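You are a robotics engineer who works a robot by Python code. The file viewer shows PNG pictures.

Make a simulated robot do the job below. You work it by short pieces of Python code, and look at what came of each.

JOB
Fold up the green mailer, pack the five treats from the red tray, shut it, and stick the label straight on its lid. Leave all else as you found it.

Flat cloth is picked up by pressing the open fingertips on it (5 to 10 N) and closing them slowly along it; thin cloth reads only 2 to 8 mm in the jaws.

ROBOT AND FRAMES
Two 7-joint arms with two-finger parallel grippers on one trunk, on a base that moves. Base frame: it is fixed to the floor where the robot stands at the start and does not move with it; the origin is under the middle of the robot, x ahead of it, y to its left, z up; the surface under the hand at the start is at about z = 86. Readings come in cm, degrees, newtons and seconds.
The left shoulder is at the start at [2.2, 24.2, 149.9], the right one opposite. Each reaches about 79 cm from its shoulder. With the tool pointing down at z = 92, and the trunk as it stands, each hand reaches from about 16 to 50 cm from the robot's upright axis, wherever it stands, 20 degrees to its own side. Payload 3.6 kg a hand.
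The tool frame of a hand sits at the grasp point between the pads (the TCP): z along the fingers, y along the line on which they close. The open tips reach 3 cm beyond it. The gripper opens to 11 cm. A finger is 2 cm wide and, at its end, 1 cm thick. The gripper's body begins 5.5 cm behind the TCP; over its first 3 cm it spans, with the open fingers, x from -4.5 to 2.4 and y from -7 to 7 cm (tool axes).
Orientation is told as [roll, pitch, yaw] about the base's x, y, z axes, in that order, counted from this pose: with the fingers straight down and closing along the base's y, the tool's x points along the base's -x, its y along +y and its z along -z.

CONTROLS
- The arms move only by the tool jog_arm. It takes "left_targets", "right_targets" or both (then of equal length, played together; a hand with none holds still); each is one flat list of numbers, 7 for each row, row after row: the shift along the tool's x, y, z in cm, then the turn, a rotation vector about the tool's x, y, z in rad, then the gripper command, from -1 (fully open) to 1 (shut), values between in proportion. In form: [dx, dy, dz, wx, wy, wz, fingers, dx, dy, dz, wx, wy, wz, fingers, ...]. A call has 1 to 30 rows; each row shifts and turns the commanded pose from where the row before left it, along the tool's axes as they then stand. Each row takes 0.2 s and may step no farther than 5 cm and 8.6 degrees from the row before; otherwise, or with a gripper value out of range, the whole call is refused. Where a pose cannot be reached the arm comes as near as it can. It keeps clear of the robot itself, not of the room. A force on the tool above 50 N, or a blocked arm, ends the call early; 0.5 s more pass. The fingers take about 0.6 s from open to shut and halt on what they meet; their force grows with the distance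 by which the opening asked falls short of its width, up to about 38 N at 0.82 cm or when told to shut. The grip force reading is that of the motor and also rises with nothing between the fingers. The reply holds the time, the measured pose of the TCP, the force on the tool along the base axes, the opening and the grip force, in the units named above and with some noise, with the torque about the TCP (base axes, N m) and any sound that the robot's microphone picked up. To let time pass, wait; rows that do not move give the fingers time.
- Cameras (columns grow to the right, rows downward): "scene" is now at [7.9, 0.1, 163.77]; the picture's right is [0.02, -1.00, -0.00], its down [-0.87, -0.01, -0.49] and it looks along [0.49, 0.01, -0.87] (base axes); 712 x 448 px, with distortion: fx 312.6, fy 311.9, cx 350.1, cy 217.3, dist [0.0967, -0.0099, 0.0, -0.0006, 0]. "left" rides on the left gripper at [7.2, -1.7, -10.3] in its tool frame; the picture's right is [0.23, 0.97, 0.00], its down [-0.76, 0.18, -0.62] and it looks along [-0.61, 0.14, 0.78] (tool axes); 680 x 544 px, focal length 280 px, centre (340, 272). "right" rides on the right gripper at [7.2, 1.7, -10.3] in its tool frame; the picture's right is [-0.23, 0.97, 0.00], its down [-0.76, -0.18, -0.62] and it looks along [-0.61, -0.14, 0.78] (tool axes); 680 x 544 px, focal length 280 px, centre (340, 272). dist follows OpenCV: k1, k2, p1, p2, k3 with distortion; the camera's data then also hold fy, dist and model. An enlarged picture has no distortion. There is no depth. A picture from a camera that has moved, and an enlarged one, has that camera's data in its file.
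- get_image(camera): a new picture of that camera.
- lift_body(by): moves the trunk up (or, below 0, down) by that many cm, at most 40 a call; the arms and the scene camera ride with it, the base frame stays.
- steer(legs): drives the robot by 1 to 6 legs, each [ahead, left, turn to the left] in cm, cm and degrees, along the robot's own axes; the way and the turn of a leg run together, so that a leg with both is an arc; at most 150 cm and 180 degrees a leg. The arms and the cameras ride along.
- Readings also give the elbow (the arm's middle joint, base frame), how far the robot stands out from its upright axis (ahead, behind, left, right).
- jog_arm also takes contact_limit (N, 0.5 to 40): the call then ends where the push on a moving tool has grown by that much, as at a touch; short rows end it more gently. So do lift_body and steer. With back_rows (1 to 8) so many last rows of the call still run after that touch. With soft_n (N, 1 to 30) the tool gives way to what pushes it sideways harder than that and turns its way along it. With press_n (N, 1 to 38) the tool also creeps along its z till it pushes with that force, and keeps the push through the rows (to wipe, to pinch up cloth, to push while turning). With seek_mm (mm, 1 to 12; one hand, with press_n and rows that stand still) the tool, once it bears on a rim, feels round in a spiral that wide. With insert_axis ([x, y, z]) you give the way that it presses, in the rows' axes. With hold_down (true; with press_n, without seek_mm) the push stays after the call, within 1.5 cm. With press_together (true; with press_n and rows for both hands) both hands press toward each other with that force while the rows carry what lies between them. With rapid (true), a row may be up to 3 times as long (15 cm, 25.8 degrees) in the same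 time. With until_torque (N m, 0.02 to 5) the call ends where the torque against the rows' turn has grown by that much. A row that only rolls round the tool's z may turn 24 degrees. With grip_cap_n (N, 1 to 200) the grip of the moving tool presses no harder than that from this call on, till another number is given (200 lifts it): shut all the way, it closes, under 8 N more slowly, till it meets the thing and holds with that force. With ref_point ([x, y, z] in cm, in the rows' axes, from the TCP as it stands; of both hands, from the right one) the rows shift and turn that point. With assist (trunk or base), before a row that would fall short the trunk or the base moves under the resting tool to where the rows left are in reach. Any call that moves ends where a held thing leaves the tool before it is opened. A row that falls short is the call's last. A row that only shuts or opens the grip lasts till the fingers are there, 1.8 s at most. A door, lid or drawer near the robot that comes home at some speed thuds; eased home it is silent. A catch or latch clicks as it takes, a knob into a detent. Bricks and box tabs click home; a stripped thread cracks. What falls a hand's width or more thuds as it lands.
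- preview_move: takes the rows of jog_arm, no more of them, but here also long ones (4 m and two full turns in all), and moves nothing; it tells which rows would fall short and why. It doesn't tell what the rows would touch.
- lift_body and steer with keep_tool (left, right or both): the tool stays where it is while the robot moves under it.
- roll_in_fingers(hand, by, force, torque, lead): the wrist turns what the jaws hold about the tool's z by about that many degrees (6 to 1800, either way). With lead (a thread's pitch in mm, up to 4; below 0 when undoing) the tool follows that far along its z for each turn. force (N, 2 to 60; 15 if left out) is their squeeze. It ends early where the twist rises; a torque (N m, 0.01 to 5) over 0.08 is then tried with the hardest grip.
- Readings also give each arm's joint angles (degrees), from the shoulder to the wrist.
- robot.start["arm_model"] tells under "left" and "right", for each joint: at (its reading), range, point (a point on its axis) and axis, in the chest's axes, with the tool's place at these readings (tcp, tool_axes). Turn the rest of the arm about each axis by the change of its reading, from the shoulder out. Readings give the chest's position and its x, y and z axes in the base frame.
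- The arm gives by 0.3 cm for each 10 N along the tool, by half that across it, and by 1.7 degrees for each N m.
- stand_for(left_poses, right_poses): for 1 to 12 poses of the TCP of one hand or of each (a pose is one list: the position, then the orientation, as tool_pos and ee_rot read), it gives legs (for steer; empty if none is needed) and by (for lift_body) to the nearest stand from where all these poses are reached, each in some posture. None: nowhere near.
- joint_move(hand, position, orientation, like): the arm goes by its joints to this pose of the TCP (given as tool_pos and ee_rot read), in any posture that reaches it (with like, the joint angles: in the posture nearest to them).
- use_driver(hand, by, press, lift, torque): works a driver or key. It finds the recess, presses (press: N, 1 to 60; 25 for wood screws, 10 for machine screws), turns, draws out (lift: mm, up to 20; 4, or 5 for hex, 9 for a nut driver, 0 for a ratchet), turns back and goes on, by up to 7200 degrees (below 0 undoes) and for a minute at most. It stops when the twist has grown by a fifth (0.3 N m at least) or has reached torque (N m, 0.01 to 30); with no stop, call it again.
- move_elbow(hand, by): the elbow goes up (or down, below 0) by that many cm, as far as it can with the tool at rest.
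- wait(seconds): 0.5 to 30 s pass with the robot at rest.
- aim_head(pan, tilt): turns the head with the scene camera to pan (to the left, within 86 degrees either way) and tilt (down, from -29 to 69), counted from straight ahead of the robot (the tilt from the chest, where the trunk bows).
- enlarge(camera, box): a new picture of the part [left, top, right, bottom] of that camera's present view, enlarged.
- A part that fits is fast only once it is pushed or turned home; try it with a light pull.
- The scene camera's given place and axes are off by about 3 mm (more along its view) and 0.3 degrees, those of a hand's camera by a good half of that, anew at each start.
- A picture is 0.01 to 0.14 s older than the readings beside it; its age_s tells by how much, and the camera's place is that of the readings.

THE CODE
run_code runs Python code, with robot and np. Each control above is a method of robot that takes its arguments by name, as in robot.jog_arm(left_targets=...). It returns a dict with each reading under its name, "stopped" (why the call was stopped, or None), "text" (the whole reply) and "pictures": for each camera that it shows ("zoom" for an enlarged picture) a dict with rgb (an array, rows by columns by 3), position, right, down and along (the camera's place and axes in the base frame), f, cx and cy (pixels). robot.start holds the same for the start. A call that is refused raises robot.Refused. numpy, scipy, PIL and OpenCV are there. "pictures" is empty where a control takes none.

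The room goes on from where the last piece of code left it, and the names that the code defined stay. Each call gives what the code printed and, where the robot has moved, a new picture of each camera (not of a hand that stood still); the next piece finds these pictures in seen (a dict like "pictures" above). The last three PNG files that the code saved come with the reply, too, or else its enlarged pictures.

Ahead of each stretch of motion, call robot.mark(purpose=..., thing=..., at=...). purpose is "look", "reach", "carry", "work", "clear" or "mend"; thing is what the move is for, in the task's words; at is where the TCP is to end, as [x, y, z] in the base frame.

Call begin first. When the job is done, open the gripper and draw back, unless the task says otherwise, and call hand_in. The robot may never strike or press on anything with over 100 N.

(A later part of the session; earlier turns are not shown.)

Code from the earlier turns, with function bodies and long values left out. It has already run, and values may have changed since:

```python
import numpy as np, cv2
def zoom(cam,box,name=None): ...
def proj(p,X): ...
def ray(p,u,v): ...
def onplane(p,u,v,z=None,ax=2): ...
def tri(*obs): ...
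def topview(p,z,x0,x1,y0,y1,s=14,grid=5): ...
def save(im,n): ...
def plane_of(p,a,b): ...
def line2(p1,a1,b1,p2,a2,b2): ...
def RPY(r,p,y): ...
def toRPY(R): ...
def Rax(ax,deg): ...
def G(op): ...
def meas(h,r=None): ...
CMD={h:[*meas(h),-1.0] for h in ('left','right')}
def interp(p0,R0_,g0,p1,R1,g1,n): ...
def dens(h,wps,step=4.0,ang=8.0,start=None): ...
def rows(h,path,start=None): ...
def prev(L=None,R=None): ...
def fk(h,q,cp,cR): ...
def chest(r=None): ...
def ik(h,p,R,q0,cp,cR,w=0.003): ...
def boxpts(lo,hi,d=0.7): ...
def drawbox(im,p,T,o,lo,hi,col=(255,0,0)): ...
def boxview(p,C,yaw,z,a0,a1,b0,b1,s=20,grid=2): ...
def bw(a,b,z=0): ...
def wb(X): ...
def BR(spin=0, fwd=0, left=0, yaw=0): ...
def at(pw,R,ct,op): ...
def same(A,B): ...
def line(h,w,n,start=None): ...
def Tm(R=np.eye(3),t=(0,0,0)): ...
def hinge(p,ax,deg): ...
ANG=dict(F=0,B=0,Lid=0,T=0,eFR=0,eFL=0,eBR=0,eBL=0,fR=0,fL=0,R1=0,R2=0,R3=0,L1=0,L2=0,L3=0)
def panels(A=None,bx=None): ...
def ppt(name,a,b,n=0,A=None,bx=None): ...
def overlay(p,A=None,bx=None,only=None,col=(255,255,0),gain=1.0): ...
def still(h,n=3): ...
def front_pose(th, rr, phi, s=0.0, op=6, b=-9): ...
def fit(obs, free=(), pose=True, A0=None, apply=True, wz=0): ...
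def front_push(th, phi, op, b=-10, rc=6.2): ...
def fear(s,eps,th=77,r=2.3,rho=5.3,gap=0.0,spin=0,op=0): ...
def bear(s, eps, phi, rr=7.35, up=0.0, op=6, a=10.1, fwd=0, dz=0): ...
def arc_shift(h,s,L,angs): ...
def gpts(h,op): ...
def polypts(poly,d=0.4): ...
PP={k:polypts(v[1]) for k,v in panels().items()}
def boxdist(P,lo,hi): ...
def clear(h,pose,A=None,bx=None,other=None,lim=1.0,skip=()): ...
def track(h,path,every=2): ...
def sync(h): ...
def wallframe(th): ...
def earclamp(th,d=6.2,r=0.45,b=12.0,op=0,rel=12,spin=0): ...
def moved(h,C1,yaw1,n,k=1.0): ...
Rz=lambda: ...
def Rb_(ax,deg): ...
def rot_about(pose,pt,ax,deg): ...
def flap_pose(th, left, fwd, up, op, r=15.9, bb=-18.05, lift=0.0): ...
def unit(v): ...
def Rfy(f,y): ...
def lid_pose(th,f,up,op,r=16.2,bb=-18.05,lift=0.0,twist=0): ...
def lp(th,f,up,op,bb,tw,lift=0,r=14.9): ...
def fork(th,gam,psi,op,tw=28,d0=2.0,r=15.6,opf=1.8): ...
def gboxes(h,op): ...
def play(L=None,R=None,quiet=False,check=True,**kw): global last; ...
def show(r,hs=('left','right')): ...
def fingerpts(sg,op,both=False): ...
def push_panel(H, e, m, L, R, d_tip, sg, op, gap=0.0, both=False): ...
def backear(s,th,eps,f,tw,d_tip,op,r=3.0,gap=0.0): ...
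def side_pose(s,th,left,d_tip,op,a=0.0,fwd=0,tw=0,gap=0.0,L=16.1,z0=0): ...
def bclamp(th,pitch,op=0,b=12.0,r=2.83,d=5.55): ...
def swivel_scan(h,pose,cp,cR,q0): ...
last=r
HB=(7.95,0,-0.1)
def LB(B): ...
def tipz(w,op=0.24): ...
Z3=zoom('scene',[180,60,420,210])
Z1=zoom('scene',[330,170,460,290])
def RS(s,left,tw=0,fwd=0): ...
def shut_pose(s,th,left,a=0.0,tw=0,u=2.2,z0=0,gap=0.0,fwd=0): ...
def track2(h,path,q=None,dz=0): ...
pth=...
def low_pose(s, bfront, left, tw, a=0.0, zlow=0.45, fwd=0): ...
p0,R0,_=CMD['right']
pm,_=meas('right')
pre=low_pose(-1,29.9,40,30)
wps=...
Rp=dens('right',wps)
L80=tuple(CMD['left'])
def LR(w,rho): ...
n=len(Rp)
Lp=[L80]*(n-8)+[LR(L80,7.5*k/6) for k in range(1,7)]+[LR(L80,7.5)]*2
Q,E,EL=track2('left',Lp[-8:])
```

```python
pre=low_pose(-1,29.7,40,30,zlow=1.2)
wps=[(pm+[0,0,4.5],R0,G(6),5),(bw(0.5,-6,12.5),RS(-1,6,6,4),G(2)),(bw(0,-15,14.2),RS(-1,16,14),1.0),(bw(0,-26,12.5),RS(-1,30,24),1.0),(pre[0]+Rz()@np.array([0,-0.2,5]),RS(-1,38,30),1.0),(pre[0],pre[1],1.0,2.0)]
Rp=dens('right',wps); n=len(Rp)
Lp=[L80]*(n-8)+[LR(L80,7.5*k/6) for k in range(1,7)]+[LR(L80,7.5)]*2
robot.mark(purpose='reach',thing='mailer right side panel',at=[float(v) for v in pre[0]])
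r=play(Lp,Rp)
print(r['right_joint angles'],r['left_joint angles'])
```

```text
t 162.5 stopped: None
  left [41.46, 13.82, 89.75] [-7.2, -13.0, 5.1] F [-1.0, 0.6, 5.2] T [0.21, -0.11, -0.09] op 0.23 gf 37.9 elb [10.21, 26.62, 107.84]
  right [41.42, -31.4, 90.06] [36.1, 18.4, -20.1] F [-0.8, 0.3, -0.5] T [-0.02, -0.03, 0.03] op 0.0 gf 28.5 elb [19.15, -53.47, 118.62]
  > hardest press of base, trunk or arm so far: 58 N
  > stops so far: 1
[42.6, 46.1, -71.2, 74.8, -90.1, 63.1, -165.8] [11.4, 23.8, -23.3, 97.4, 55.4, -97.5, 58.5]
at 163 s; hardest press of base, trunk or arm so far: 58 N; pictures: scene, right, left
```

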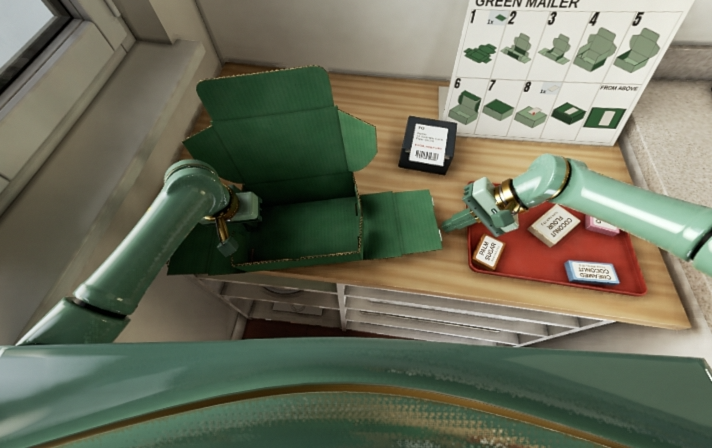

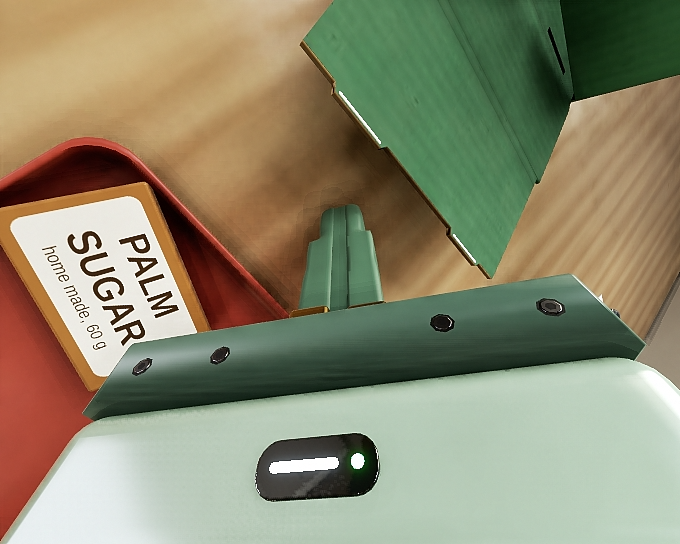

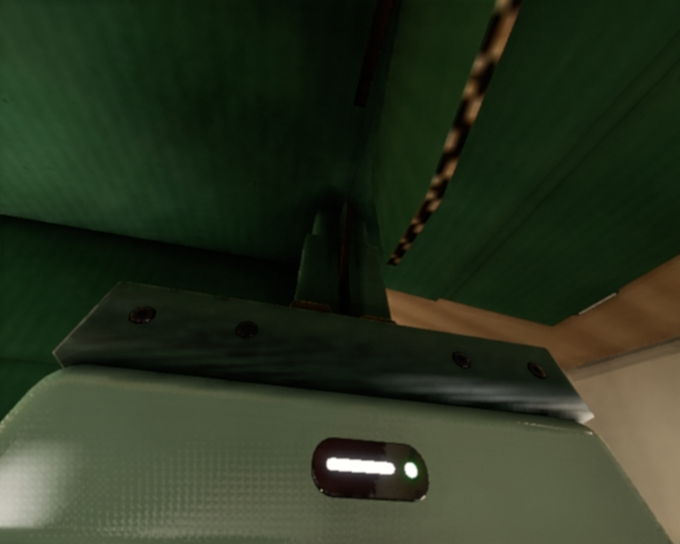

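```python
Z1=zoom('scene',[345,170,485,280],'z0.png'); Rc=seen['right']
ZT=zoom('scene',[455,170,665,310],'z1.png')
save(cv2.resize(Rc['rgb'],None,fx=2,fy=2,interpolation=cv2.INTER_CUBIC),'z2.png')
```

```text
at 163 s; hardest press of base, trunk or arm so far: 58 N; pictures: z0.png, z1.png, z2.png
```

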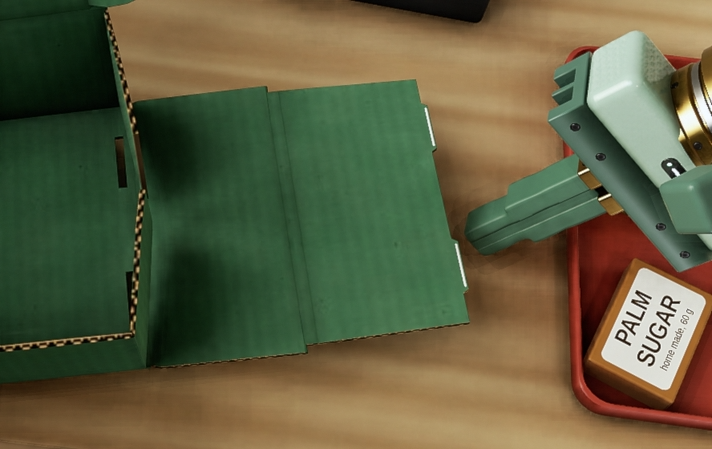

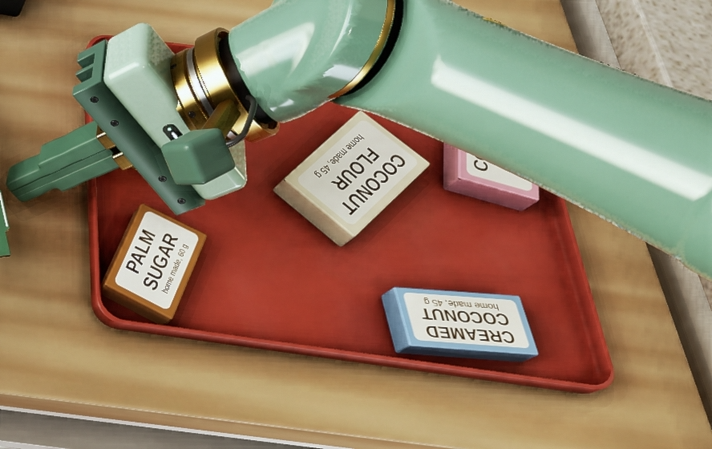

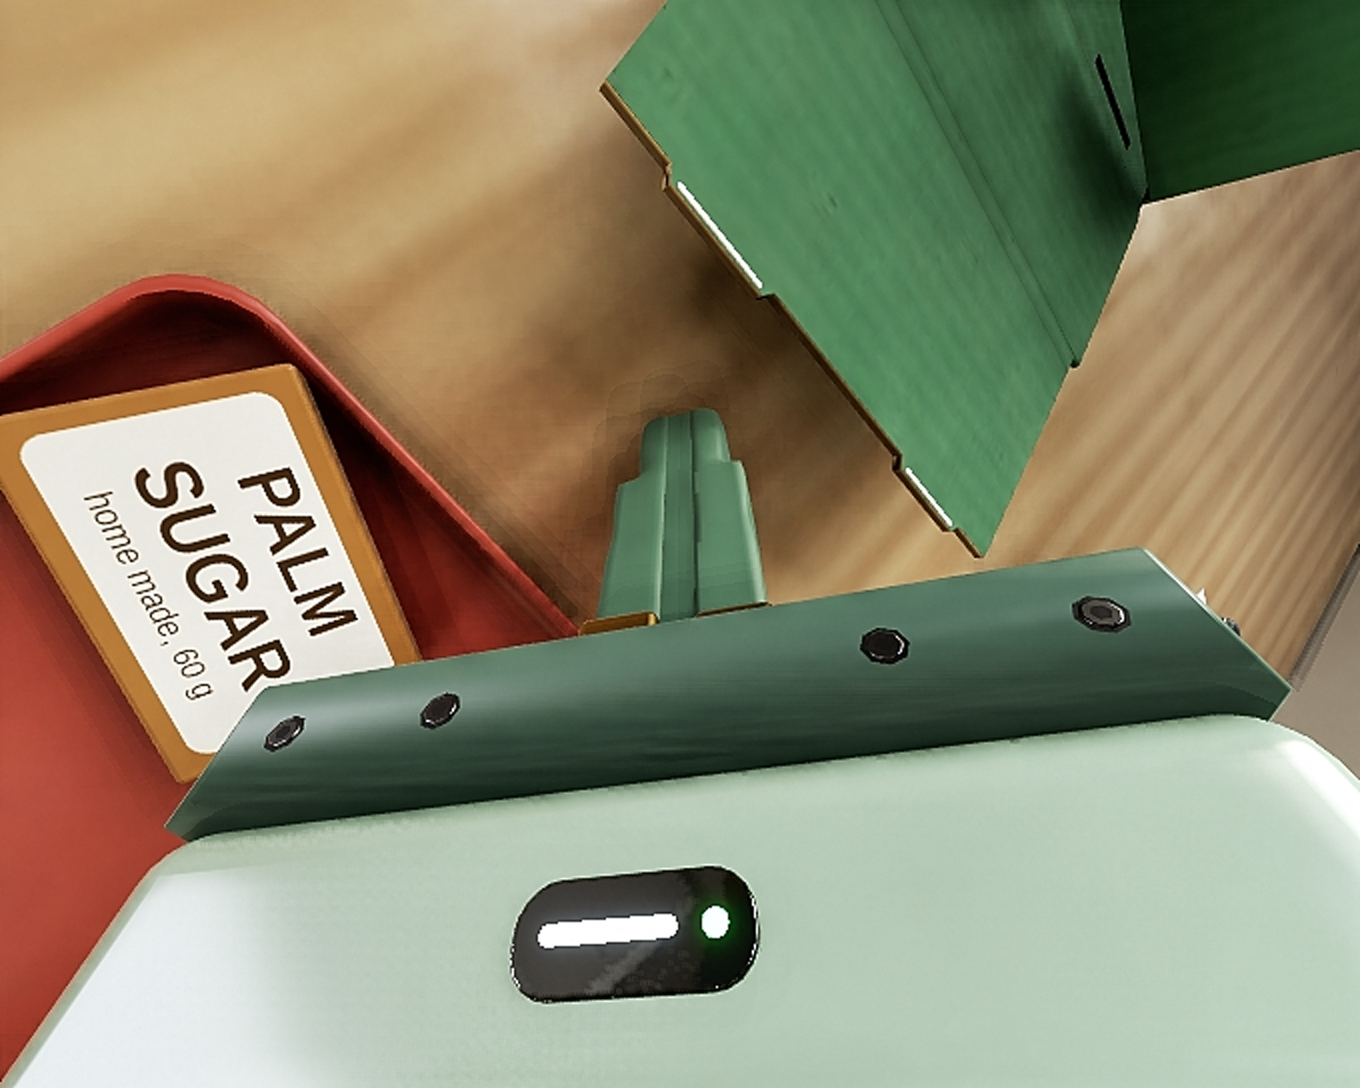

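```python
for nm,(a,b) in {'near':((468,323),(303,42)),'far':((416,80),(493,276)),'R1far':((267,86),(539,182)),'sugar':((636,258),None)}.items():
    if b is None: continue
    X,e=tri((Z1,*a),(Rc,*b)); print(nm,wb(X).round(2),e)
X,e=tri((Z1,653,407),(Rc,148,182)); print('sugar near-left top?',X,e)
X,e=tri((Z1,588,358),(Rc,148,182)); print('sugar ?',X,e)
X,e=tri((Z1,636,258),(Rc,148,182)); print('sugar ?',X,e)
p,R=meas('right'); Q=wb_=np.array([wb(q) for q in fingerpts(1,0.0,True)@R.T+p]); k=np.argsort(-Q[:,1])[:3]; print(Q[k].round(2), Q[:,2].min())
ZT0=ZT; RcT=Rc
```

```text
near [ -6.66 -28.04   4.73] [0.06, 0.06]
far [  7.76 -27.9    5.07] [0.07, 0.07]
R1far [  8.5  -19.85   4.01] [0.09, 0.09]
sugar near-left top? [ 32.75 -35.46  87.78] [1.92, 1.92]
sugar ? [ 34.09 -34.06  87.89] [0.0, 0.0]
sugar ? [ 35.58 -34.06  96.16] [0.3, 0.3]
[[ -0.57 -29.76   2.41]
 [ -0.35 -29.86   2.34]
 [ -0.57 -29.92   2.61]] 0.6652300179652001
at 163 s; hardest press of base, trunk or arm so far: 58 N; pictures: none, as the robot has not moved
```

```python
def shut_pose(s,th,left,a=0.0,tw=0,u=3.2,H=None,gap=0.0,fwd=0):
    t=np.radians(th); e=np.array([0,s*np.cos(t),np.sin(t)]); m=np.array([0,-s*np.sin(t),np.cos(t)])
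    R=RS(s,left,tw,fwd); Rb=Rz().T@R; sg=-s; xl=np.sign(Rb[:,0]@m)*min(1,abs(tw)/10)
    if th<90-left: d=16.0-(Rb@np.array([xl,sg*(1.5 if u>2.5 else 1),-u]))@e
    else: d=16.0-u-(Rb@np.array([xl,sg*1.0,0]))@e
    H=np.array([a,s*12.25,-0.1]) if H is None else np.array(H,float)
    return push_panel(H,e,m,16.0,R,d,sg,0.0,gap,both=True)
sync('right'); sync('left'); CMD['left'][0]=meas('left')[0]
print('L cmd vs plan',(CMD['left'][0]-LR(L80,7.5)[0]).round(2))
E0=np.array([0.4,-27.95,4.82])
def Hfor(th,E): t=np.radians(th); return E-16*np.array([0,-np.cos(t),np.sin(t)])
u0=shut_pose(-1,7,40,tw=30,H=Hfor(7,E0))
u1=shut_pose(-1,18.5,41,0.3,30)
arc=[shut_pose(-1,th,l,0.2,30) for th,l in ((22,42),(26,43),(30,44),(34,45),(38,45),(42,45),(46,45))]
print(wb(CMD['right'][0]).round(2),wb(u0[0]).round(2),wb(u1[0]).round(2))
for w in [u0,u1]+arc: print(wb(w[0]).round(2),clear('right',w,lim=1.2,skip=('R1','R2','R3')))
Q,E,EL=track2('right',[u0,u1]+arc); print(Q[:,6].round(0),E.max())
# gap between the inner panel and the right lid flap
for B in (76,78,80,82):
    g=[]
    for th in range(50,92,4):
        P=panels({'B':B,'R1':th}); A_=(PP['R3']@P['R3'][0].T)[:,:3]; B_=(PP['fR']@P['fR'][0].T)[:,:3]
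        from scipy.spatial import cKDTree
        g.append(cKDTree(B_).query(A_)[0].min().round(1))
    print(B,g)
```

```text
L cmd vs plan [0.06 0.01 0.17]
[ -0.21 -32.73   3.84] [  0.4  -29.2    3.53] [  0.3  -28.66   3.63]
[  0.4  -29.2    3.53] [('body', 'treats', 0.5), ('f+', 'table', 1.1), ('f-', 'table', 0.5)]
[  0.3  -28.66   3.63] [('body', 'treats', 0.8), ('f-', 'table', 0.7)]
[  0.2  -28.3    4.51] []
[  0.2  -27.83   5.5 ] []
[  0.2  -27.29   6.45] []
[  0.2  -26.69   7.37] []
[  0.2  -26.05   8.26] []
[  0.2  -25.34   9.11] []
[  0.2  -24.6    9.91] []
[-161. -161. -160. -159. -158. -157. -155. -152. -150.] 0.0002661935274711757
76 [np.float64(4.9), np.float64(4.2), np.float64(3.5), np.float64(2.6), np.float64(1.8), np.float64(1.3), np.float64(1.3), np.float64(1.4), np.float64(1.5), np.float64(1.6), np.float64(1.8)]
78 [np.float64(4.8), np.float64(4.1), np.float64(3.3), np.float64(2.5), np.float64(1.5), np.float64(0.8), np.float64(0.9), np.float64(1.0), np.float64(1.2), np.float64(1.4), np.float64(1.5)]
80 [np.float64(4.8), np.float64(4.0), np.float64(3.3), np.float64(2.4), np.float64(1.3), np.float64(0.3), np.float64(0.5), np.float64(0.7), np.float64(0.9), np.float64(1.1), np.float64(1.3)]
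82 [np.float64(4.7), np.float64(4.0), np.float64(3.2), np.float64(2.3), np.float64(1.2), np.float64(0.2), np.float64(0.1), np.float64(0.4), np.float64(0.6), np.float64(0.8), np.float64(1.0)]
at 163 s; hardest press of base, trunk or arm so far: 58 N; pictures: none, as the robot has not moved
```

```python
Lr=tuple(CMD['left']); Lf=LR(Lr,-7.3)
def LB2(dB,w=None): return rot_about(w or Lf,HB,(0,-1,0),dB)
print([round(tipz(LB2(d)),2) for d in (0,2,4,5,6)])
dB=5.0
R1p=line('right',u0,4)
R2p=line('right',u1,4,start=u0)
Lp=[Lr]*4+[LR(LB2(dB*k/4),7.3*(1-k/4)) for k in range(1,5)]+[LB2(dB)]*(1+len(arc))
Rp=R1p+R2p+[u1]+arc
robot.mark(purpose='work',thing='mailer right side panel',at=[float(v) for v in arc[-1][0]])
r=play(Lp,Rp)
```

```text
[np.float64(0.37), np.float64(0.18), np.float64(-0.01), np.float64(-0.11), np.float64(-0.21)]
t 166.0 stopped: None
  left [41.43, 13.43, 89.39] [0.0, -16.2, 3.9] F [1.7, 1.4, 9.7] T [0.03, 0.97, 0.0] op 0.23 gf 37.6 elb [10.02, 25.67, 107.02]
  right [41.24, -23.41, 96.38] [41.0, 20.6, -18.7] F [-0.2, -3.0, -0.8] T [0.01, -0.01, 0.0] op 0.0 gf 29.1 elb [20.03, -53.29, 119.04]
  > hardest press of base, trunk or arm so far: 58 N
  > stops so far: 1
at 166 s; hardest press of base, trunk or arm so far: 58 N; pictures: scene, right, left
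```

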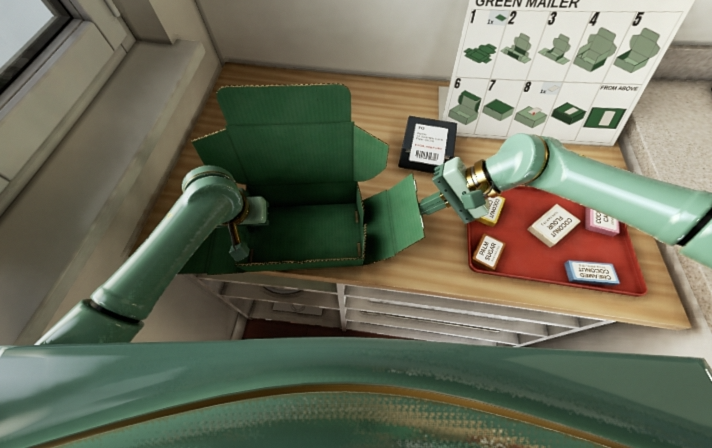

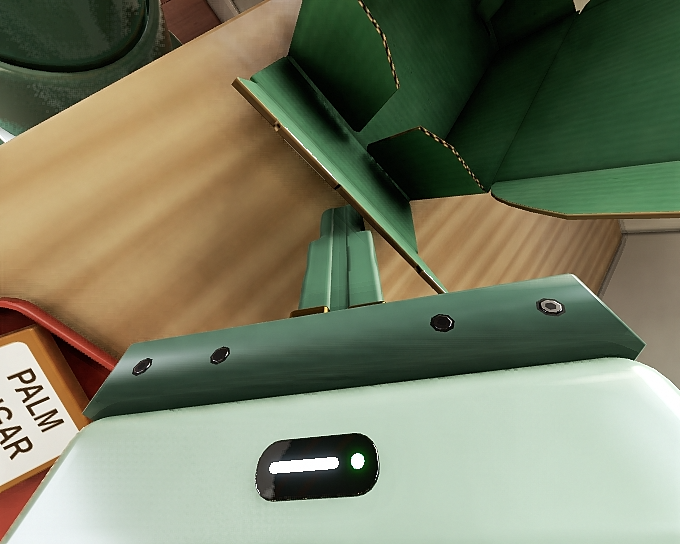

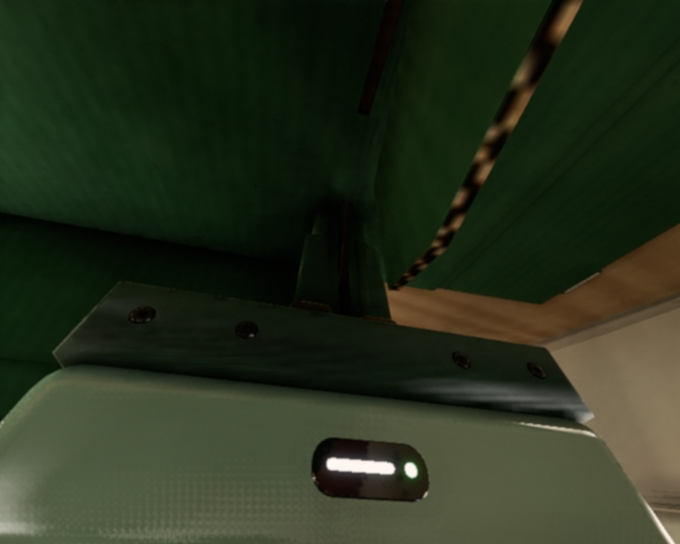

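```python
Z1=zoom('scene',[335,160,465,275]); Rc=seen['right']; Z2=zoom('scene',[170,170,300,290])
save(np.clip(Z1['rgb']*1.8,0,255).astype(np.uint8),'z0.png'); save(np.clip(Z2['rgb']*2.0,0,255).astype(np.uint8),'z1.png')
ZR=zoom('right',[200,20,520,300]); save(np.clip(ZR['rgb']*1.6,0,255).astype(np.uint8),'z2.png')
```

```text
at 166 s; hardest press of base, trunk or arm so far: 58 N; pictures: z0.png, z1.png, z2.png
```

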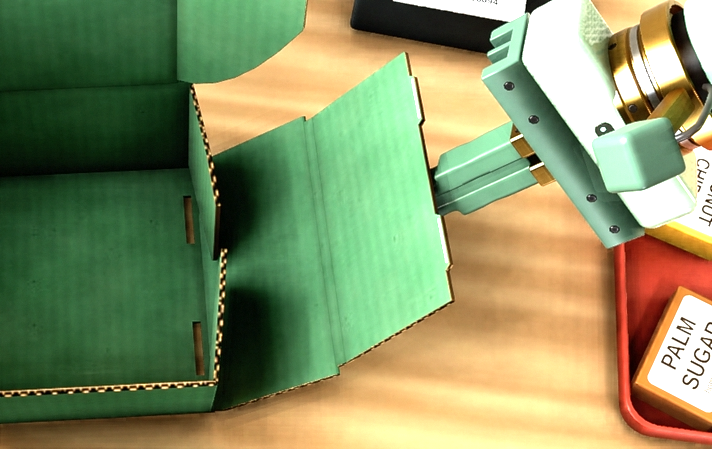

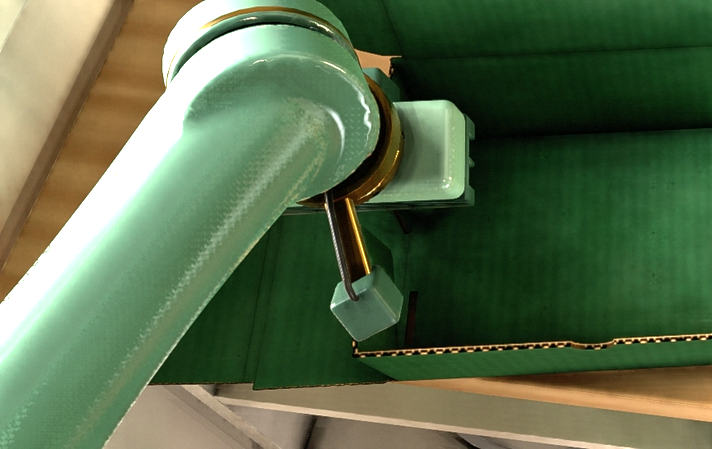

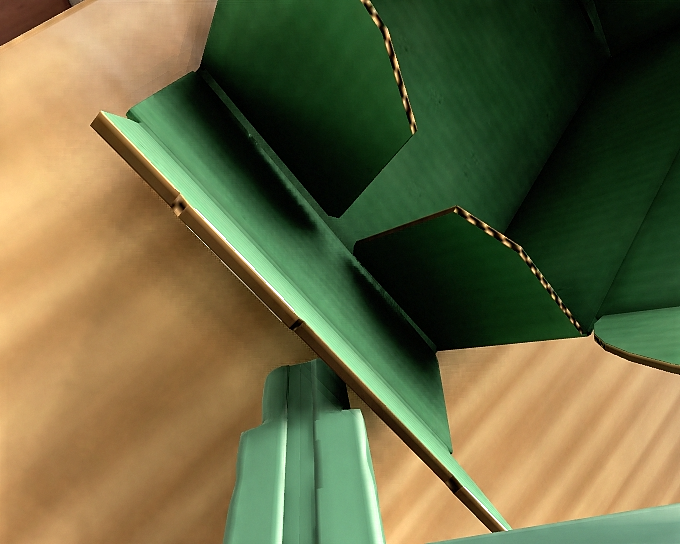

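```python
obs=[(Z1,405,53,'R3',7.2,-28.15),(Z1,451,300,'R3',-7.2,-28.15),(Z1,304,117,'R1',7.93,-20.05),(Z1,338,374,'R1',-7.93,-20.05),(Z1,215,383,'F',-15.5,-11.95),(Z1,191,84,'B',15.65,-11.95),
(ZR,101,111,'R3',-7.2,-28.15),(ZR,127,113,'R1',-7.93,-20.05),(ZR,452,453,'R1',7.93,-20.05),(ZR,588,335,'B',15.65,-11.95),(ZR,436,350,'base',7.9,-12.2),(Z2,253,388,'L1',-7.93,20.05),(Z2,354,354,'F',-15.5,11.95),(Z2,391,58,'B',15.65,11.95),
(ZR,456,208,'eBR',13.75,-19.3),(ZR,355,243,'eBR',8.6,-19.3),(ZR,414,132,'eFR',-13.75,-19.3)]
fit(obs,free=('B','F','R1','R2','R3','eBR','eFR'),A0={'R1':30,'R2':15,'R3':15})
for k in (0,1,6): pass
print(wb(tri((Z1,451,300),(ZR,101,111))[0]),wb(tri((Z1,338,374),(ZR,127,113))[0]),wb(tri((Z1,304,117),(ZR,452,453))[0]),wb(tri((Z1,191,84),(ZR,588,335))[0]))
```

```text
C [39.78  1.41 86.22] yaw 4.1 {'B': np.float64(82.8), 'F': np.float64(79.7), 'R1': np.float64(36.5), 'R2': np.float64(19.4), 'R3': np.float64(-0.6), 'eBR': np.float64(82.7), 'eFR': np.float64(83.4)} res [0.09 0.1  0.03 0.13 0.13 0.23 0.15 0.08 0.33 0.25 0.17 0.11 0.1  0.05
 0.06 0.06 0.22]
[ -7.32671812 -23.0512751   11.43      ] [ -8.01063428 -18.47058097   4.55      ] [  8.08619246 -18.53278117   4.71      ] [  8.8071939  -11.97757279   7.61      ]
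at 166 s; hardest press of base, trunk or arm so far: 58 N; pictures: none, as the robot has not moved
```

```python
def evec(s,t): t=np.radians(t); return np.array([0,s*np.cos(t),np.sin(t)]),np.array([0,-s*np.sin(t),np.cos(t)])
def roll_pose(s,th,be,left,op,rho=5.0,a=0.0,tw=0,gap=0.0,fwd=0):
    H3=np.array([a,s*12.2,-0.1])+7.85*evec(s,th)[0]+0.6*evec(s,th+be/2)[0]
    e,m=evec(s,th+be)
    return push_panel(H3,e,m,7.5,RS(s,left,tw,fwd),rho,-s,op,gap)
def outer_gap(s,w,th):
    op=(1-w[2])*5.5; Q=np.array([wb(q) for q in fingerpts(s,op)[::3]@w[1].T+w[0]])-np.array([0,s*12.2,-0.1]); e,m=evec(s,th)
    k=Q@e<8.0
    return (round(float(-(Q[k]@m).max()-0.12),2) if k.any() else None), round(float((Q@e).min()),1)
def AS(s,th,be): n='R' if s<0 else 'L'; return {n+'1':th,n+'2':be/2,n+'3':be/2}
sync('right'); print('now',wb(CMD['right'][0]).round(2))
for rho in (4.2,4.6,5.0): print(rho,wb(roll_pose(-1,36.5,19,45,0,rho,0.6,30)[0]).round(2))
N=12; up=[]
for k in range(1,N+1):
    f=k/N; th=36.5+(88-36.5)*f; up.append(roll_pose(-1,th,19+4*f,45,7.5*min(1,f*1.15),4.4+0.4*f,0.8+2.2*f,30-12*f))
    print(round(th),wb(up[-1][0]).round(1),clear('right',up[-1],A={**AS(-1,th,19+4*f),'B':77},lim=1.2),outer_gap(-1,up[-1],th))
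Q,E,EL=track2('right',up); print(Q[:,6].round(0),E.max())
```

```text
now [ -0.31 -24.8   10.16]
4.2 [  0.6  -24.63   9.75]
4.6 [  0.6  -24.86  10.08]
5.0 [  0.6  -25.09  10.41]
41 [  0.8 -24.3  10.5] [('f+', 'R3', 0.2), ('u+', 'R3', 0.4)] (None, 13.1)
45 [  0.8 -23.8  11.1] [('f+', 'R3', 0.2), ('u+', 'R3', 0.5)] (None, 13.1)
49 [  0.9 -23.3  11.6] [('f+', 'R3', 0.1), ('u+', 'R3', 0.7)] (None, 12.9)
54 [  0.9 -22.6  12. ] [('f+', 'R3', 0.2), ('u+', 'R3', 0.9)] (None, 12.5)
58 [  1.  -22.   12.3] [('f+', 'R3', 0.2), ('u+', 'R3', 1.1)] (None, 12.1)
62 [  1.  -21.2  12.6] [('f+', 'R3', 0.1)] (None, 11.6)
67 [  1.1 -20.5  12.8] [('f+', 'R3', 0.2)] (None, 11.0)
71 [  1.2 -19.7  12.9] [('f+', 'R3', 0.2)] (None, 10.3)
75 [  1.3 -18.8  12.8] [('f+', 'R3', 0.2)] (None, 9.5)
79 [  1.4 -18.   12.8] [('f+', 'R3', 0.1)] (None, 8.6)
84 [  1.6 -17.   12.7] [('f+', 'R3', 0.1)] (5.12, 7.9)
88 [  1.8 -15.9  12.6] [('f+', 'R3', 0.1)] (3.98, 7.4)
[-151. -151. -150. -149. -149. -148. -148. -148. -148. -148. -147. -147.] 0.000229426973815838
at 166 s; hardest press of base, trunk or arm so far: 58 N; pictures: none, as the robot has not moved
```

```python
Lb=LR(LB2(-2.0),-0.8)
Lpress=LB2(0.8); Lpress=(Lpress[0]-np.array([0,0,tipz(Lpress)+0.35])+Rz()@np.array([-0.15,0,0]),Lpress[1],1.0)
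print(wb(Lpress[0]),toRPY(Lpress[1]))
Lp=line('left',Lb,4)+[Lb]*8+line('left',Lpress,3,start=Lb)+[Lpress]
robot.mark(purpose='work',thing='mailer right side panel',at=[float(v) for v in up[-1][0]])
r=play(Lp,up)
```

```text
[ 2.36259584 11.7870647   2.80795436] [  0.3030199  -13.86962288   3.40537841]
t 169.5 stopped: None
  left [41.61, 13.35, 89.43] [-0.3, -15.2, 4.2] F [1.6, 2.0, 15.2] T [0.09, -0.79, 0.1] op 0.23 gf 38.0 elb [10.21, 24.9, 107.11]
  right [42.69, -14.43, 98.9] [43.6, 12.6, -8.8] F [-0.8, -1.5, -0.1] T [0.04, -0.01, 0.06] op 7.45 gf 0.0 elb [24.04, -48.24, 118.55]
  > hardest press of base, trunk or arm so far: 58 N
  > stops so far: 1
at 169 s; hardest press of base, trunk or arm so far: 58 N; pictures: scene, right
```

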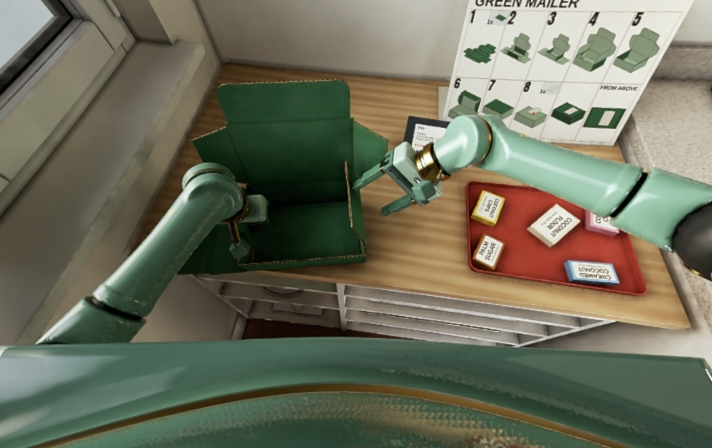

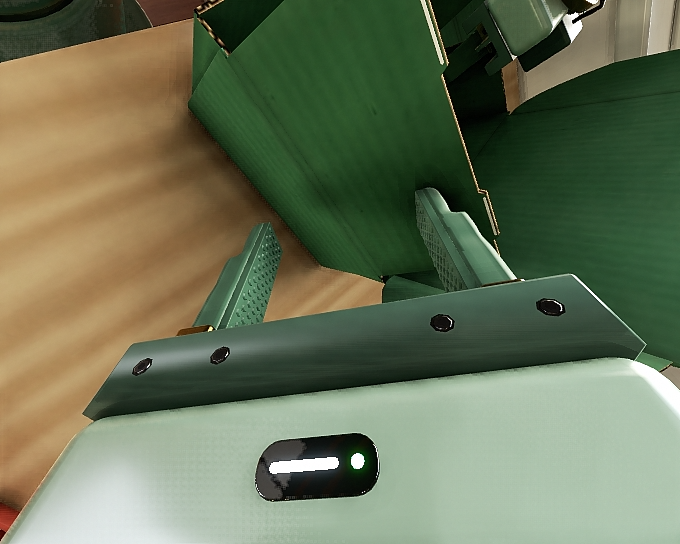

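```python
Z1=zoom('scene',[300,145,420,275]); Rc=seen['right']
A={**AS(-1,88,23),'B':83}
im=overlay(Z1,A=A,gain=2.0); raw=np.clip(Z1['rgb']*2.0,0,255).astype(np.uint8); save(cv2.resize((0.3*im+0.7*raw).astype(np.uint8),None,fx=2,fy=2,interpolation=cv2.INTER_CUBIC),'z0.png')
im=overlay(Rc,A=A,gain=1.8); raw=np.clip(Rc['rgb']*1.8,0,255).astype(np.uint8); save(cv2.resize((0.3*im+0.7*raw).astype(np.uint8)[:340],None,fx=2,fy=2,interpolation=cv2.INTER_CUBIC),'z1.png')
```

```text
at 169 s; hardest press of base, trunk or arm so far: 58 N; pictures: z0.png, z1.png
```

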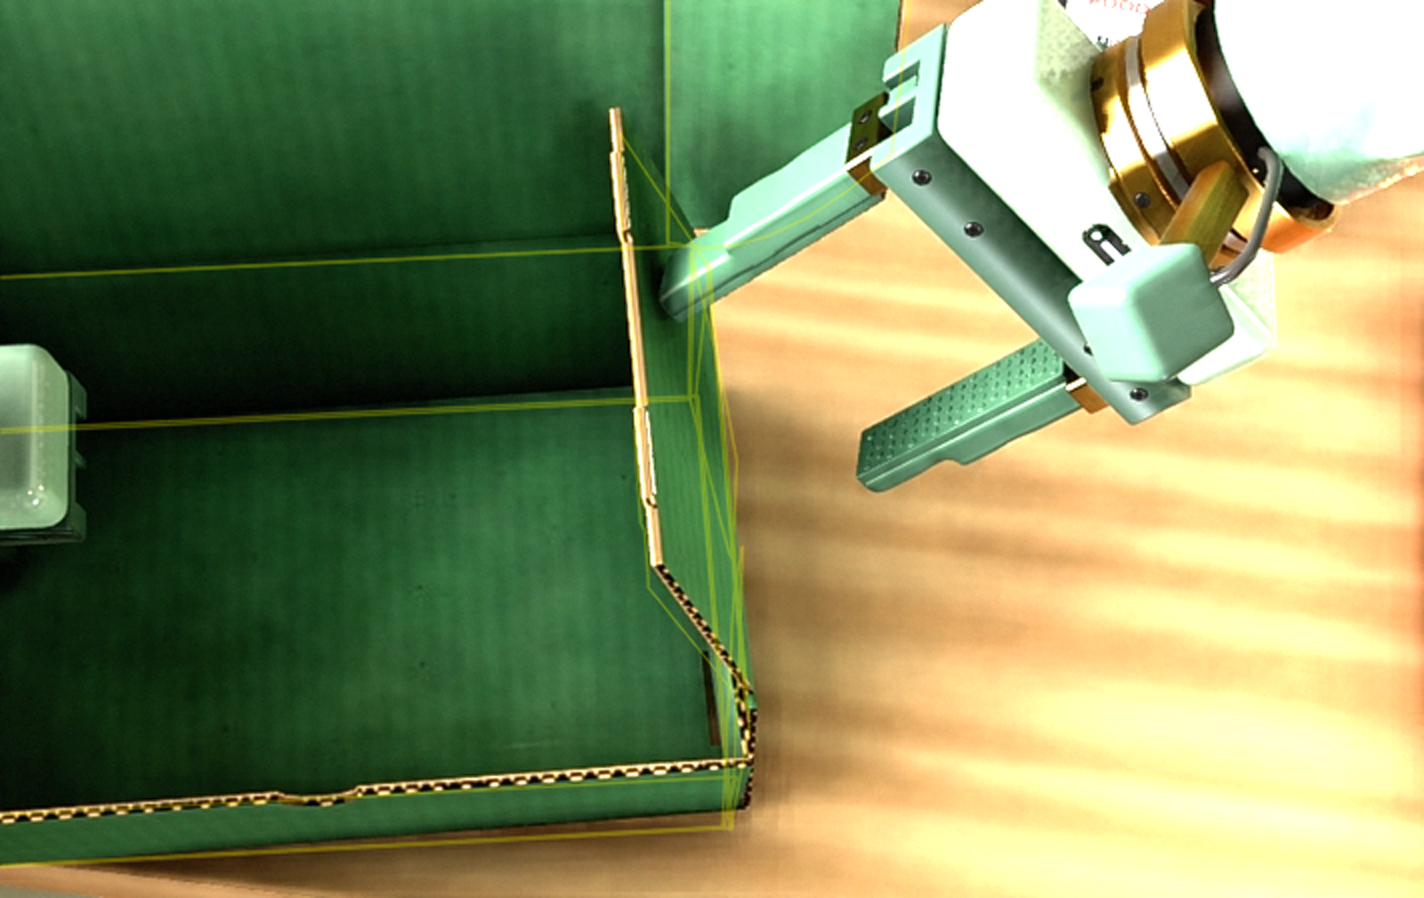

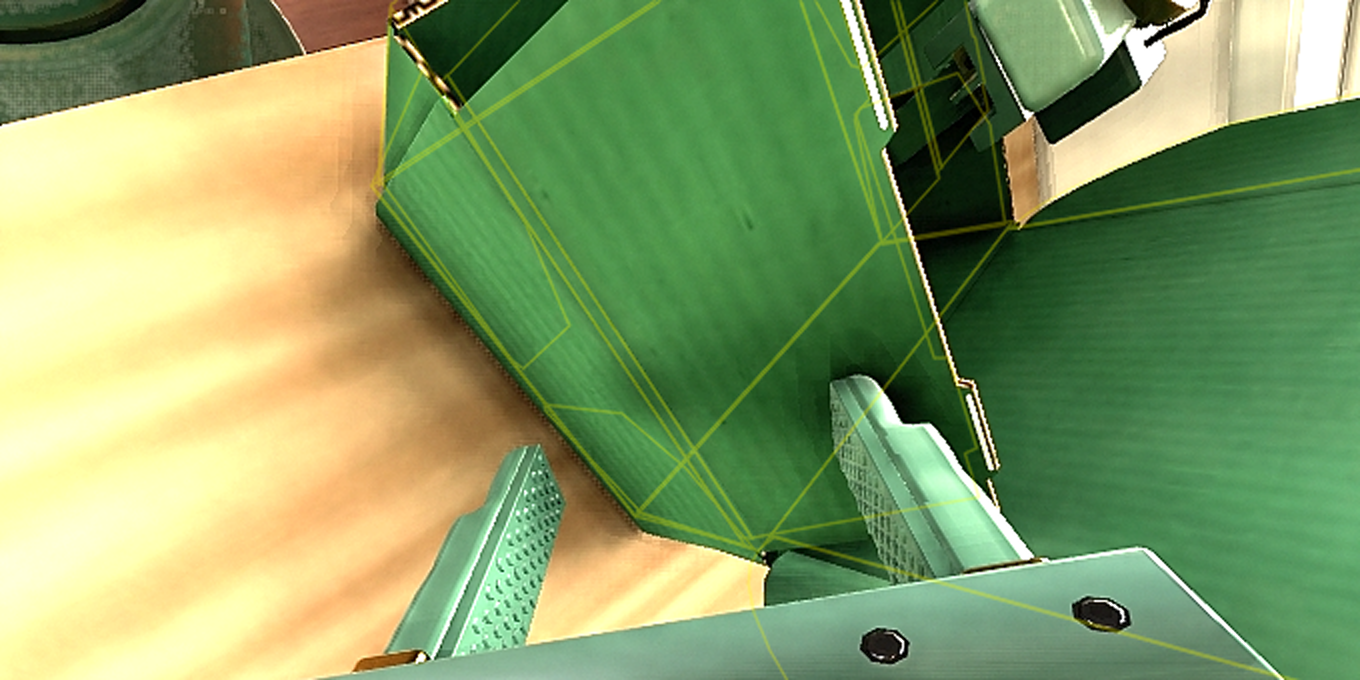

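```python
obs=[(Z1,307.5,54.5,'R3',7.2,-28.15),(Z1,328,282,'R3',-7.2,-28.15),(Z1,377,355,'R1',-7.93,-20.05),(Z1,374,381,'F',-15.5,-11.95),(Z1,373,403,'base',-7.9,-12.2),(Z1,347,116,'B',15.65,-11.95),
(Rc,228,54,'R1',-7.93,-20.05),(Rc,190,103,'base',-7.9,-12.2),(Rc,320,264,'base',7.9,-12.2),(Rc,196,13,'F',-15.5,-11.95),(Rc,507,112,'B',15.65,11.95)]
fit(obs,free=('B','F','R1','R2'),A0={'R1':87,'R2':12,'R3':11})
print(wb(tri((Z1,377,355),(Rc,228,54))[0]),wb(tri((Z1,373,403),(Rc,190,103))[0]),wb(tri((Z1,374,381),(Rc,196,13))[0]))
sync('right'); print('now',wb(CMD['right'][0]).round(2))
sch=[(32,45,7.5,15,2.5),(42,44,7.4,11,2.0),(52,42,7.3,8,1.5),(62,39,7.2,5,1.0),(72,35,7.1,2,0.6),(82,31,7.0,0,0.3),(92,27,6.8,0,0),(102,23,6.5,0,0),(112,19,6.0,0,0),(122,15,5.5,0,0),(132,11,4.8,0,0),(142,8,4.1,0,0),(152,5,3.3,0,0),(162,2,2.5,0,0),(170,0,1.8,0,0)]
for be,l,op,tw,a in sch:
    w=roll_pose(-1,89,be,l,op,4.8,a,tw)
    print(be,wb(w[0]).round(1),outer_gap(-1,w,89),clear('right',w,A=AS(-1,89,be),lim=1.0,skip=('R1','R2','R3','eFR','eBR'),other=tuple(CMD['left'])))
```

```text
C [40.3   1.22 86.22] yaw 4.91 {'B': np.float64(84.3), 'F': np.float64(77.4), 'R1': np.float64(90.2), 'R2': np.float64(8.5)} res [0.11 0.07 0.21 0.04 0.17 0.03 0.27 0.16 0.05 0.1  0.08]
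[ -7.8782674  -12.11283478   7.77      ] [ -8.00242576 -12.27278697   0.38      ] [ -9.51052579 -11.95242111   7.52      ]
now [  1.04 -15.8   12.68]
32 [  1.5 -14.7  12.2] (2.55, 6.8) [('lump', 'fR', 0.4)]
42 [  1.3 -13.8  11.7] (1.79, 6.4) [('lump', 'fR', 0.5)]
52 [  1.  -13.1  11.2] (1.26, 6.0) [('lump', 'fR', 0.9)]
62 [  0.7 -12.6  10.8] (0.98, 5.7) []
72 [  0.5 -12.1  10.3] (0.86, 5.4) []
82 [  0.3 -11.8   9.8] (0.81, 5.1) []
92 [ -0.  -11.5   9.3] (0.76, 4.8) []
102 [  0.  -11.3   8.8] (0.72, 4.5) []
112 [  0.  -11.1   8.3] (0.59, 4.3) []
122 [ -0.  -11.1   7.9] (0.56, 4.1) []
132 [  0.  -11.    7.4] (0.41, 4.0) []
142 [ -0.  -11.1   7. ] (0.33, 3.7) []
152 [ -0.  -11.2   6.6] (0.23, 3.5) []
162 [  0.  -11.4   6.3] (0.19, 3.4) []
170 [  0.  -11.6   6.1] (0.05, 3.2) []
at 169 s; hardest press of base, trunk or arm so far: 58 N; pictures: none, as the robot has not moved
```

```python
def roll_path(s,sch,th=89.5,rho=4.8,gapmin=0.3,fwd=0):
    out=[]
    for be,l,op,tw,a in sch:
        w=roll_pose(s,th,be,l,op,rho,a,tw,fwd=fwd); g=outer_gap(s,w,th)[0]
        if be>=60:
            tgt=gapmin*min(1,(180-be)/40)+max(0,(80-be)/40)
            op=op-(g-tgt)/np.cos(np.radians(l)); w=roll_pose(s,th,be,l,op,rho,a,tw,fwd=fwd)
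        out.append(w)
    return out
sch=[(28,45,7.5,15,1.6),(36,45,7.5,12,0.9),(44,44,7.4,9,0.3),(52,42,7.3,6,-0.2),(62,39,7.2,3,-0.5),(72,35,7.1,0,-0.5),(82,31,7.0,0,-0.5),(92,27,6.8,0,-0.5),(102,23,6.5,0,-0.5),(112,19,6.0,0,-0.5),(122,15,5.5,0,-0.5),(132,11,4.8,0,-0.5),(142,8,4.1,0,-0.5),(152,5,3.3,0,-0.5),(162,2,2.5,0,-0.5)]
Rp=roll_path(-1,sch)
for w,s_ in zip(Rp,sch): print(s_[0],wb(w[0]).round(2),round((1-w[2])*5.5,1),outer_gap(-1,w,89.5),clear('right',w,A=AS(-1,89.5,s_[0]),lim=1.0,skip=('R1','R2','R3','eFR','eBR')))
robot.mark(purpose='work',thing='mailer right inner panel',at=[float(v) for v in Rp[-1][0]])
r=play(R=Rp+[Rp[-1]]); print(r['left_force'],r['left_wrist_torque'])
```

```text
28 [  0.63 -15.03  12.38] 7.5 (3.03, 7.0) []
36 [  0.12 -14.27  11.94] 7.5 (2.21, 6.5) []
44 [ -0.28 -13.58  11.53] 7.4 (1.63, 6.2) []
52 [ -0.58 -13.04  11.18] 7.3 (1.27, 5.9) []
62 [ -0.68 -12.37  10.83] 6.9 (0.75, 5.8) []
72 [ -0.5  -11.86  10.42] 6.7 (0.5, 5.6) []
82 [ -0.5  -11.45   9.95] 6.4 (0.3, 5.3) []
92 [ -0.5  -11.22   9.4 ] 6.3 (0.3, 5.0) []
102 [ -0.5  -11.04   8.87] 6.1 (0.3, 4.6) []
112 [ -0.5  -10.94   8.35] 5.7 (0.3, 4.4) []
122 [ -0.5  -10.9    7.86] 5.2 (0.3, 4.1) []
132 [ -0.5  -10.93   7.4 ] 4.7 (0.3, 3.9) []
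142 [ -0.5  -11.05   6.96] 4.1 (0.28, 3.7) []
152 [ -0.5  -11.19   6.58] 3.3 (0.21, 3.5) []
162 [ -0.5  -11.37   6.29] 2.4 (0.13, 3.3) []
t 173.1 stopped: stopped in row 16 (right hand): the force on the tool passed its limit at 51 N (the readings are from after the stop); the commanded pose is now the measured one
  right [40.94, -9.12, 94.87] [7.1, 1.3, 4.7] F [3.2, -2.0, 3.9] T [0.48, 0.33, -0.43] op 3.88 gf 36.2 elb [31.56, -36.8, 122.67]
  > hardest press of base, trunk or arm so far: 58 N
  > stops so far: 2, the hardest at 51 N
[0.8, -0.1, 4.7] [0.13, -0.09, -0.02]
at 173 s; hardest force stop 51 N; hardest press of base, trunk or arm so far: 58 N; pictures: scene, right
```

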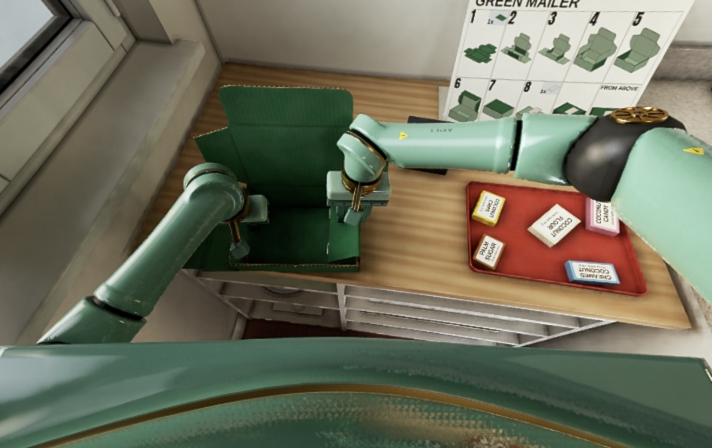

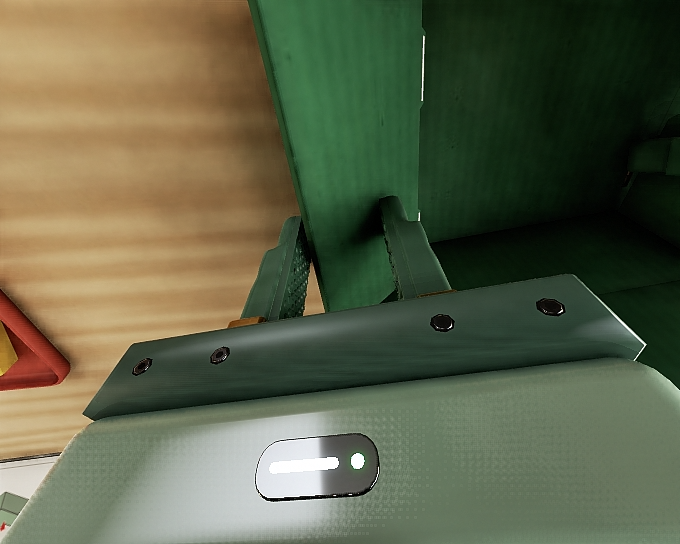

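```python
print(wb(meas('right')[0]), toRPY(meas('right')[1]), wb(meas('left')[0]))
Z1=zoom('scene',[295,180,385,280]); save(cv2.resize(np.clip(Z1['rgb']*2.4,0,255).astype(np.uint8),None,fx=2,fy=2,interpolation=cv2.INTER_CUBIC),'z0.png')
Rc=robot.get_image(camera='right')['pictures']['right']; save(cv2.resize(np.clip(Rc['rgb']*2.0,0,255).astype(np.uint8)[:360],None,fx=2,fy=2,interpolation=cv2.INTER_CUBIC),'z1.png')
Lc=robot.get_image(camera='left')['pictures']['left']; save(cv2.resize(np.clip(Lc['rgb']*3.0,0,255).astype(np.uint8)[:360],None,fx=2,fy=2,interpolation=cv2.INTER_CUBIC),'z2.png')
```

```text
[ -0.25006128 -10.35984552   8.65      ] [7.1 1.3 4.7] [ 2.42599452 11.89271221  3.17      ]
at 173 s; hardest press of base, trunk or arm so far: 58 N; pictures: z0.png, z1.png, z2.png
```

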